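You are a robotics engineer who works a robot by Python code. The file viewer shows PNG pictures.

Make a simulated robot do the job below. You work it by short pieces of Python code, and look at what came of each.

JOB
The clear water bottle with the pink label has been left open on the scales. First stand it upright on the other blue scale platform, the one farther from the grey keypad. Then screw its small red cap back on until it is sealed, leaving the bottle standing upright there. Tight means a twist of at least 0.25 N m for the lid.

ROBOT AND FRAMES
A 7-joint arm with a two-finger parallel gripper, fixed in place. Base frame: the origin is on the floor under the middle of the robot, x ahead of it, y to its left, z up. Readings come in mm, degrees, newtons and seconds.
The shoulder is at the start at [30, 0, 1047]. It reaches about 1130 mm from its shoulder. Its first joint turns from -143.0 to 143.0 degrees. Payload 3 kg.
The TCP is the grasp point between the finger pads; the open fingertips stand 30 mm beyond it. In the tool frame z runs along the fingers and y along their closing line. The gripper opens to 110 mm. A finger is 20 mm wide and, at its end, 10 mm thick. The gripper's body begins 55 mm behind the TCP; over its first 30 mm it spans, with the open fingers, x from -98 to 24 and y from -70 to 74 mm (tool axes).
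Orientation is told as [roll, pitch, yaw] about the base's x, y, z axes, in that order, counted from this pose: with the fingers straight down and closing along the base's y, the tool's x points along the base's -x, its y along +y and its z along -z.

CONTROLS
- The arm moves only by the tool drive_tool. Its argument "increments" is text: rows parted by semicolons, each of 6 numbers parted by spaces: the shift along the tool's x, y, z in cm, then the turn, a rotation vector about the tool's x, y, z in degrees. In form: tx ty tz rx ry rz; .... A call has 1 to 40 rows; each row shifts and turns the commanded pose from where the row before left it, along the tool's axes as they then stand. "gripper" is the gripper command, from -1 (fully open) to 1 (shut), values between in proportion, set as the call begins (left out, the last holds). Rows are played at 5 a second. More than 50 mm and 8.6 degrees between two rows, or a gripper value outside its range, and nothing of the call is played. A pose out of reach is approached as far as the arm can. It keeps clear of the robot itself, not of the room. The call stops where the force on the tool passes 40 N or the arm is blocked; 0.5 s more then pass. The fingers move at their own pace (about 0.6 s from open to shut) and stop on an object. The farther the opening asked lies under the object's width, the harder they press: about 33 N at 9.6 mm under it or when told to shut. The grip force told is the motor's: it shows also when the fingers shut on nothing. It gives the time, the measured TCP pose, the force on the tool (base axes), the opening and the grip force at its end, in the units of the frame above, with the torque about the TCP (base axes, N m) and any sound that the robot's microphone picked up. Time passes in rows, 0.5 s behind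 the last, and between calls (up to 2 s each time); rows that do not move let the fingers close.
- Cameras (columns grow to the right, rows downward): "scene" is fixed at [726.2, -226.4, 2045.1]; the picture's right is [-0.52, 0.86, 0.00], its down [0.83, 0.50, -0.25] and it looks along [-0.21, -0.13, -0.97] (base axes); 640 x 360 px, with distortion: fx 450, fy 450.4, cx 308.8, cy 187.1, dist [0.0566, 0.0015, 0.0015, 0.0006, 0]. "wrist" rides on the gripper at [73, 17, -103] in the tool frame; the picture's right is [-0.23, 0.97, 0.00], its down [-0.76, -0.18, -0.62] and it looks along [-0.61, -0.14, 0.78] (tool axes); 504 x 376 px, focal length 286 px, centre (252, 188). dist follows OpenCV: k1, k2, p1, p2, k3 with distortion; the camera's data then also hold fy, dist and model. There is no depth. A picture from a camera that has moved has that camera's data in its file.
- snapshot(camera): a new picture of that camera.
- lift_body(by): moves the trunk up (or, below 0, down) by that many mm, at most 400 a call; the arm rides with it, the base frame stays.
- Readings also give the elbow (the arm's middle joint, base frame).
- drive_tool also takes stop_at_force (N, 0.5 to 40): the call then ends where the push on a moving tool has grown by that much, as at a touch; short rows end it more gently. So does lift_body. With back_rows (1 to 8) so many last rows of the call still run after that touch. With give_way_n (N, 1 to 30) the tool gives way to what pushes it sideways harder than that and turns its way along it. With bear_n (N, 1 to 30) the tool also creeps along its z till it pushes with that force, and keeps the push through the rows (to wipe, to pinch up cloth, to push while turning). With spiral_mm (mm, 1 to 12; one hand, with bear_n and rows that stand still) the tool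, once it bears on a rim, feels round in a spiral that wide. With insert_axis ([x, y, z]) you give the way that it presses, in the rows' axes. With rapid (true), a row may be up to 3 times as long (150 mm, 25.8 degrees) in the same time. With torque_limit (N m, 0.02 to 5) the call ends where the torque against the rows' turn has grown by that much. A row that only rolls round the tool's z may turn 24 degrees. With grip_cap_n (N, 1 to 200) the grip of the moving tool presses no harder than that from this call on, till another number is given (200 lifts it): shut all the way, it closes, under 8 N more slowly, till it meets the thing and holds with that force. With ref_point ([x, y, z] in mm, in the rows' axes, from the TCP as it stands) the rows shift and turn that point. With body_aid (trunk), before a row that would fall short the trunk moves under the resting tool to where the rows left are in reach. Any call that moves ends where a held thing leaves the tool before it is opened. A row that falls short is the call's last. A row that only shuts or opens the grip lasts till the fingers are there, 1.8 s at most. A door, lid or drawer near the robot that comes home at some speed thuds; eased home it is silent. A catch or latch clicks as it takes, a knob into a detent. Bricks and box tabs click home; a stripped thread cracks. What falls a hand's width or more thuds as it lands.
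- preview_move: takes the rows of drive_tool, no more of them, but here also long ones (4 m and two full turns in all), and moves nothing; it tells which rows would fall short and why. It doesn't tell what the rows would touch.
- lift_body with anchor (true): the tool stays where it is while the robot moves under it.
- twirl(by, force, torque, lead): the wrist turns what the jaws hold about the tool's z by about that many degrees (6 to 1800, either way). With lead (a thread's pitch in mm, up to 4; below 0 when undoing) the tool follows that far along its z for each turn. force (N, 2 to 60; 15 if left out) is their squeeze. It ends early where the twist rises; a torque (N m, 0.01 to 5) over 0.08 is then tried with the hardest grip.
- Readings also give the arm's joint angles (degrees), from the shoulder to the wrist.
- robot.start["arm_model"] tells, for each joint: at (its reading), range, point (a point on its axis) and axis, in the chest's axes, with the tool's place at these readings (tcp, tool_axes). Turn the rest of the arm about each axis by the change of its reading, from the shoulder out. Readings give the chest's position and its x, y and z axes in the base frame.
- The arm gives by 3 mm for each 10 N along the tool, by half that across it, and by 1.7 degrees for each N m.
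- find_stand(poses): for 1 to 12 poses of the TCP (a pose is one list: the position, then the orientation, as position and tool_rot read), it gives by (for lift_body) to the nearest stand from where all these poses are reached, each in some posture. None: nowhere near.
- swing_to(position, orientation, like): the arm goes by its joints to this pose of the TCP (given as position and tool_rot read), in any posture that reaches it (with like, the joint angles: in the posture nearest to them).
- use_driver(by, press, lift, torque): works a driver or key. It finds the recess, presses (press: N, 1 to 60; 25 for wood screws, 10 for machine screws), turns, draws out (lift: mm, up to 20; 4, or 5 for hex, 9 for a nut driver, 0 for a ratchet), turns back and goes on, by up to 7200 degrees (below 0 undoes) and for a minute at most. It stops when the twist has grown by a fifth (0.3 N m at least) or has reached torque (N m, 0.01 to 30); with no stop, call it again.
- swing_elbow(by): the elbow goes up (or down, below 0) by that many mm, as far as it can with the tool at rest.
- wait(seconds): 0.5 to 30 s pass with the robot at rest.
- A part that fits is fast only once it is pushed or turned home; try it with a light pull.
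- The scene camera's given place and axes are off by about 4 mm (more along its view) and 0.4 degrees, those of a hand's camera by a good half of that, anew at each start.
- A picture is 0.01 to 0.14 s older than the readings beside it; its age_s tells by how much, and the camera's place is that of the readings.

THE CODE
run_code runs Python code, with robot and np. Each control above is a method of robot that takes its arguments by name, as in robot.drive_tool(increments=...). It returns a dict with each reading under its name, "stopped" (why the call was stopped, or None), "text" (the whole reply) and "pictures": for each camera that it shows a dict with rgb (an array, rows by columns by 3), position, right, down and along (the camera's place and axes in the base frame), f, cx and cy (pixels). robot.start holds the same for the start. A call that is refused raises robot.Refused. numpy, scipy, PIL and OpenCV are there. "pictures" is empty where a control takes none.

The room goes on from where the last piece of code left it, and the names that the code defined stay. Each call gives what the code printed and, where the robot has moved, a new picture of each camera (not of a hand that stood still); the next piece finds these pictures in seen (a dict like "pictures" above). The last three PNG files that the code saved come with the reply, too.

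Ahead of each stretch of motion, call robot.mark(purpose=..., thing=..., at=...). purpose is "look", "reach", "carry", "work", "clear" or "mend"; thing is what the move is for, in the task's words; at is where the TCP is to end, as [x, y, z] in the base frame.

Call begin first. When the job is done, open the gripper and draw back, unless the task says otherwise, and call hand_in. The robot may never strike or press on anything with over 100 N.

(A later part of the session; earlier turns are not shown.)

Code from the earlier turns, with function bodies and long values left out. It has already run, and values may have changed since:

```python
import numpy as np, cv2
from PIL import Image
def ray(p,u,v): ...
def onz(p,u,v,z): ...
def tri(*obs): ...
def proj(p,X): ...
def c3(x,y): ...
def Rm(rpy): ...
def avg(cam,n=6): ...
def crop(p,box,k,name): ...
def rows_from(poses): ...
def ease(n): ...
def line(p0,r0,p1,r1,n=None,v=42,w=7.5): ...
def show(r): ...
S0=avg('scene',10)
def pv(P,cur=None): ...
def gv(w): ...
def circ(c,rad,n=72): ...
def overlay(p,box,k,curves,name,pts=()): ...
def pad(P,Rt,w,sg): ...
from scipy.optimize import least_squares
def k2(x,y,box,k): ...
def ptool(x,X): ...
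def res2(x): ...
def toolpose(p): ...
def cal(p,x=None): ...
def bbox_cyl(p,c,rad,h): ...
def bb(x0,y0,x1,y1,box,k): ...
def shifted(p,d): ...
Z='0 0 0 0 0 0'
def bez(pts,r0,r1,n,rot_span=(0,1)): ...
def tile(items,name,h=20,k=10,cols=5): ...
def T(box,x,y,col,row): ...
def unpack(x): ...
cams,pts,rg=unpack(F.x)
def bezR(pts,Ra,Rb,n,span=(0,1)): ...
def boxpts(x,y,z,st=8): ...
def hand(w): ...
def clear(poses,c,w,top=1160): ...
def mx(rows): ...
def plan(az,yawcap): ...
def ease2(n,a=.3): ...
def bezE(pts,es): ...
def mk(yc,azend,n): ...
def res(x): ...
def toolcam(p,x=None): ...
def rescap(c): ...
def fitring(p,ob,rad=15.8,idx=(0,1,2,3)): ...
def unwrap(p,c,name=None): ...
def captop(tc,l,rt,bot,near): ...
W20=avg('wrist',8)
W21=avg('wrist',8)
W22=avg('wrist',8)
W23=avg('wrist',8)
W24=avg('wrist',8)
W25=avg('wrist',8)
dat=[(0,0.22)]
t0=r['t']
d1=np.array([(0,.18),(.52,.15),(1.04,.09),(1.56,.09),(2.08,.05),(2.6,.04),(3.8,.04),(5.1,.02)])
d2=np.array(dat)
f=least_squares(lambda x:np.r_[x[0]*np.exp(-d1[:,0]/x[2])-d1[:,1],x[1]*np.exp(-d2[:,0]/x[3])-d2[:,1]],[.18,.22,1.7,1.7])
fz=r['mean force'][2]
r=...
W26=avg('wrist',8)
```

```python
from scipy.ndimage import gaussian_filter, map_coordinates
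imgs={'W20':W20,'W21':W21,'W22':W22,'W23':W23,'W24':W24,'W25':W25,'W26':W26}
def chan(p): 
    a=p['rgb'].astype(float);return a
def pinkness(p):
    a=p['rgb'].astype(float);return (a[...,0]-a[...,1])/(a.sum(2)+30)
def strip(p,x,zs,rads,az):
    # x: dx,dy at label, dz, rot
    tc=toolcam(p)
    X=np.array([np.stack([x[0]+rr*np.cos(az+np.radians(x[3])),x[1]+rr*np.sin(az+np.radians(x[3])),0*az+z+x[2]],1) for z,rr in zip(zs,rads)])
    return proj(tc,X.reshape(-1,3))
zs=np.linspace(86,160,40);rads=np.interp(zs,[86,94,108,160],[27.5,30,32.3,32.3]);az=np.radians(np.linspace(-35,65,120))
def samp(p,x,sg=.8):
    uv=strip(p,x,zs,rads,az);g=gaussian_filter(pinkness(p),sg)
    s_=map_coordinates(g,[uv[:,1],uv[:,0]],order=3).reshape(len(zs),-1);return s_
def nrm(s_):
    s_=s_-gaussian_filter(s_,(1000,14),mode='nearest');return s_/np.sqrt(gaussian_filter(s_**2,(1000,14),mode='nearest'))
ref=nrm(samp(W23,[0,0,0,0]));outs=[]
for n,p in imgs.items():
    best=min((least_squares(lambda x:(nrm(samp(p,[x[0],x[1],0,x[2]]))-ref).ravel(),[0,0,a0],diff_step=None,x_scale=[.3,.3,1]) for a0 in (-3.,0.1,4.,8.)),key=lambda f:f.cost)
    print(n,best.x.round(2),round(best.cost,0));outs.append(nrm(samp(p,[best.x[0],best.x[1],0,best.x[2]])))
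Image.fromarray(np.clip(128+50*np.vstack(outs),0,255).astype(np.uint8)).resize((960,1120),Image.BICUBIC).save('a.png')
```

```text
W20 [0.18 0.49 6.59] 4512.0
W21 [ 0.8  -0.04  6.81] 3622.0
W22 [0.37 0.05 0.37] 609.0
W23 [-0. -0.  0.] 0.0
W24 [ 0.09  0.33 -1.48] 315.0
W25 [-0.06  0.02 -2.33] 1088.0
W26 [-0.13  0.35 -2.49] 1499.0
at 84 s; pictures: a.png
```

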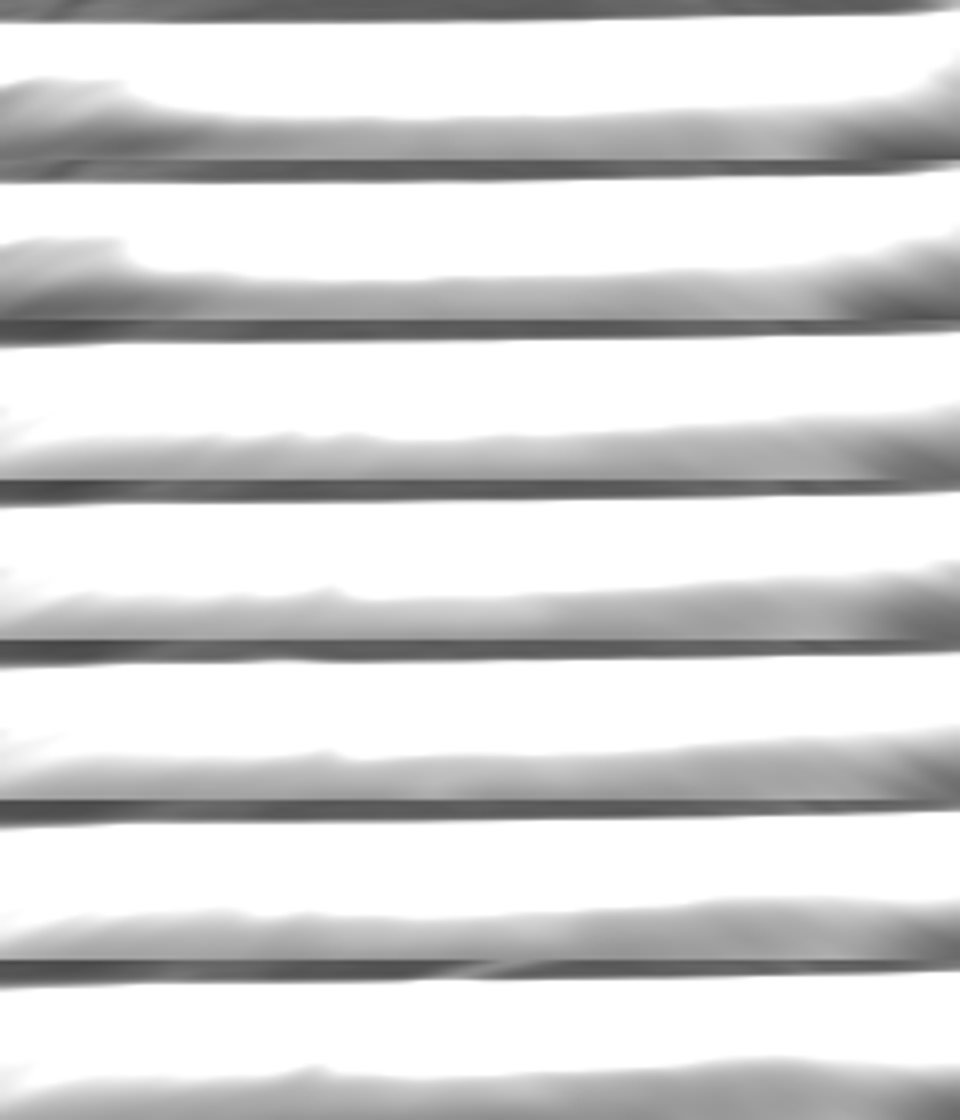

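```python
r=robot.drive_tool(increments='; '.join(['0 0 0 0 0 0.004']*8),torque_limit=0.02);show(r)
```

```text
t: 85.9
position: [475.5, -546.9, 1177.8]
tool_rot: [0.8, 0.5, -162.6]
contact_force: [0.6, 0.2, 7.0]
mean force: [0.59, -0.49, 6.88]
ft_torque: [-0.07, 0.01, 0.03]
width: 30.1
grip_force: 33.1
joint angles: [32.0, 20.8, 12.1, 3.9, -10.8, 32.9, 107.0]
elbow: [337.9, -347.8, 1438.6]
joints allow a turn about the tool's z of: [70.0, -290.0]
trunk travel left (down, up): [-451.0, 39.0]
chest position: [1.0, 1.6, 1157.2]
chest axes: [[1.0, 0.0, -0.0003], [0.0, 1.0, -0.0001], [0.0003, 0.0001, 1.0]]
stops so far: 1, the hardest at 41 N
at 86 s; pictures: scene, wrist
```

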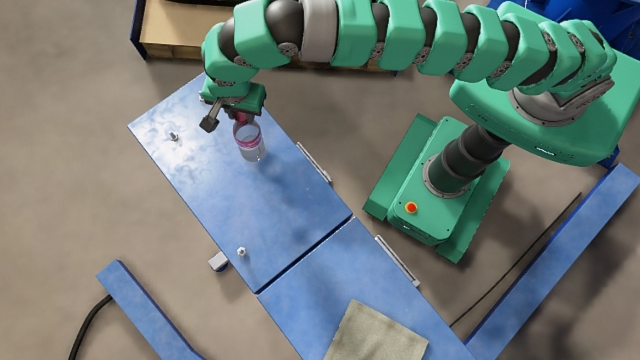

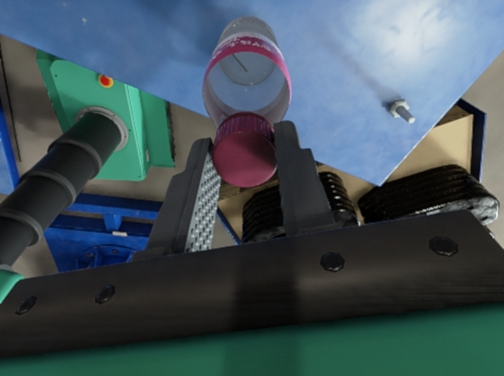

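```python
robot.mark(purpose='look',thing='small red cap',at=[475,-547,1178])
r=robot.drive_tool(increments='; '.join(['0 0 0 0 0 0.1']*12),torque_limit=0.06);show(r)
```

```text
t: 89.7
position: [475.4, -546.5, 1177.8]
tool_rot: [0.7, 0.4, -164.1]
contact_force: [0.5, -1.4, 6.9]
ft_torque: [-0.06, -0.02, 0.0]
width: 30.1
grip_force: 33.1
joint angles: [31.7, 20.8, 12.3, 3.8, -11.1, 33.0, 108.4]
elbow: [337.8, -346.4, 1438.3]
joints allow a turn about the tool's z of: [70.0, -290.0]
trunk travel left (down, up): [-451.0, 39.0]
chest position: [0.9, 1.6, 1157.2]
chest axes: [[1.0, 0.0, -0.0002], [0.0, 1.0, -0.0001], [0.0002, 0.0001, 1.0]]
stops so far: 1, the hardest at 41 N
at 90 s; pictures: scene, wrist
```

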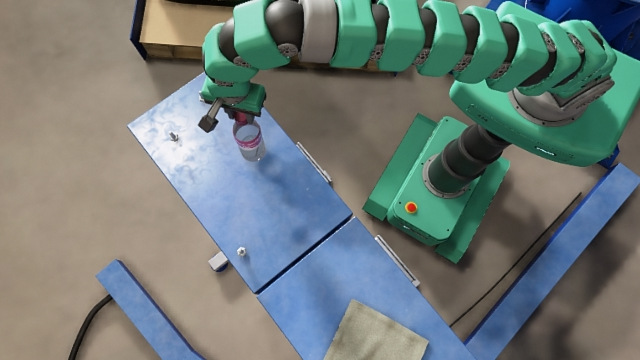

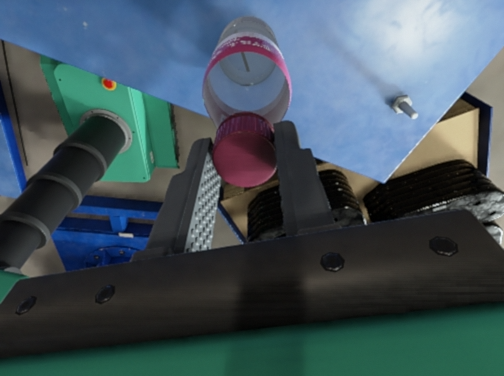

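```python
Pn=np.array([475.3,-546.3,1177.6]);Rn=Rm([0.7,0.4,-164.1])
endp=np.array([415,-470,1285.])
a=Pn+[0,0,3]
P=bezE([a,a+[0,0,55],a+[0,0,85],endp],ease(9))
pr=[(Pn,Rn),(a,Rn),(a,Rn)]+[(p,Rn) for p in P[1:]]
rowsR=rows_from(pr);t=robot.preview_move(increments=rowsR)['text'];print(t,mx(rowsR),[c[0] for c in clear(pr,Pn[:2],70,top=1163)])
assert t.startswith('every')
robot.mark(purpose='clear',thing='small red cap',at=endp.tolist())
r=robot.drive_tool(increments=rowsR,gripper=gv(80));show(r)
Sf=avg('scene',10);Wf=avg('wrist',6)
overlay(cams['S']|{'rgb':Sf['rgb']},(215,95,295,175),12,[],'a.png')
Image.fromarray(np.hstack([S0['rgb'][40:360,110:450],Sf['rgb'][40:360,110:450]])).resize((2040,960),Image.BICUBIC).save('b.png')
```

```text
every row is in reach (11, np.float64(2.81), np.float64(0.0)) [19, 19, 19, 19, 20, 34, 54, 72, 82, 90, 96, 98]
t: 92.3
position: [414.0, -471.1, 1282.5]
tool_rot: [0.8, 0.2, -164.1]
contact_force: [0.6, -0.3, -0.5]
ft_torque: [0.01, 0.02, 0.01]
width: 79.9
grip_force: 0.1
joint angles: [37.6, 12.6, 8.5, 11.3, -13.4, 31.6, 114.5]
elbow: [258.9, -289.4, 1556.3]
joints allow a turn about the tool's z of: [60.0, -280.0]
trunk travel left (down, up): [-451.0, 39.0]
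chest position: [-0.2, -0.1, 1154.8]
chest axes: [[1.0, 0.0, -0.0005], [0.0, 1.0, 0.0002], [0.0005, -0.0002, 1.0]]
stops so far: 1, the hardest at 41 N
at 92 s; pictures: scene, wrist, a.png
```

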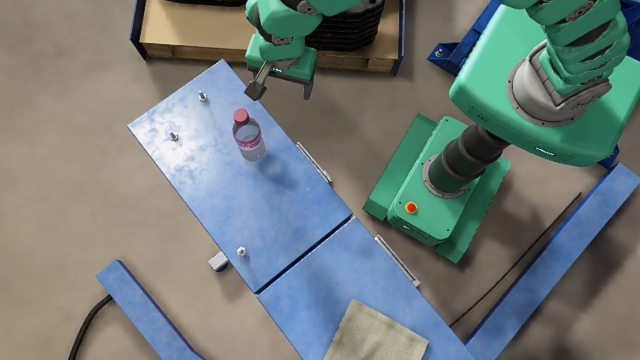

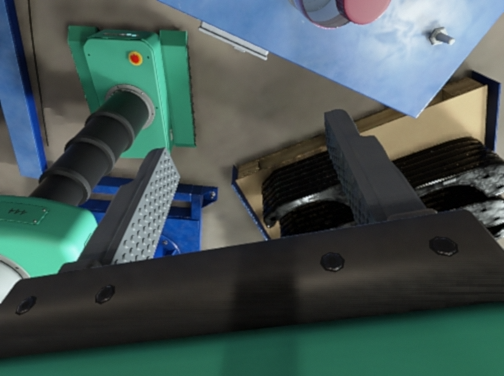

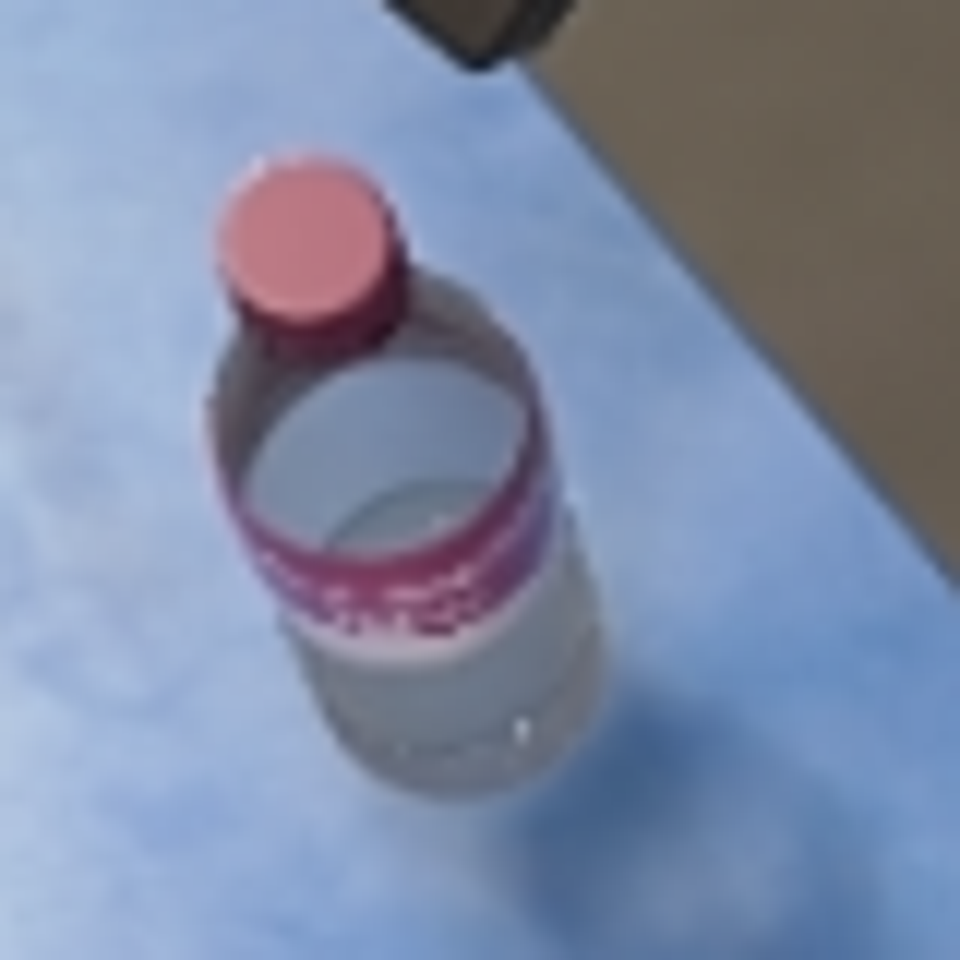

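Request:
hand_in()

```text
Handed in.
```

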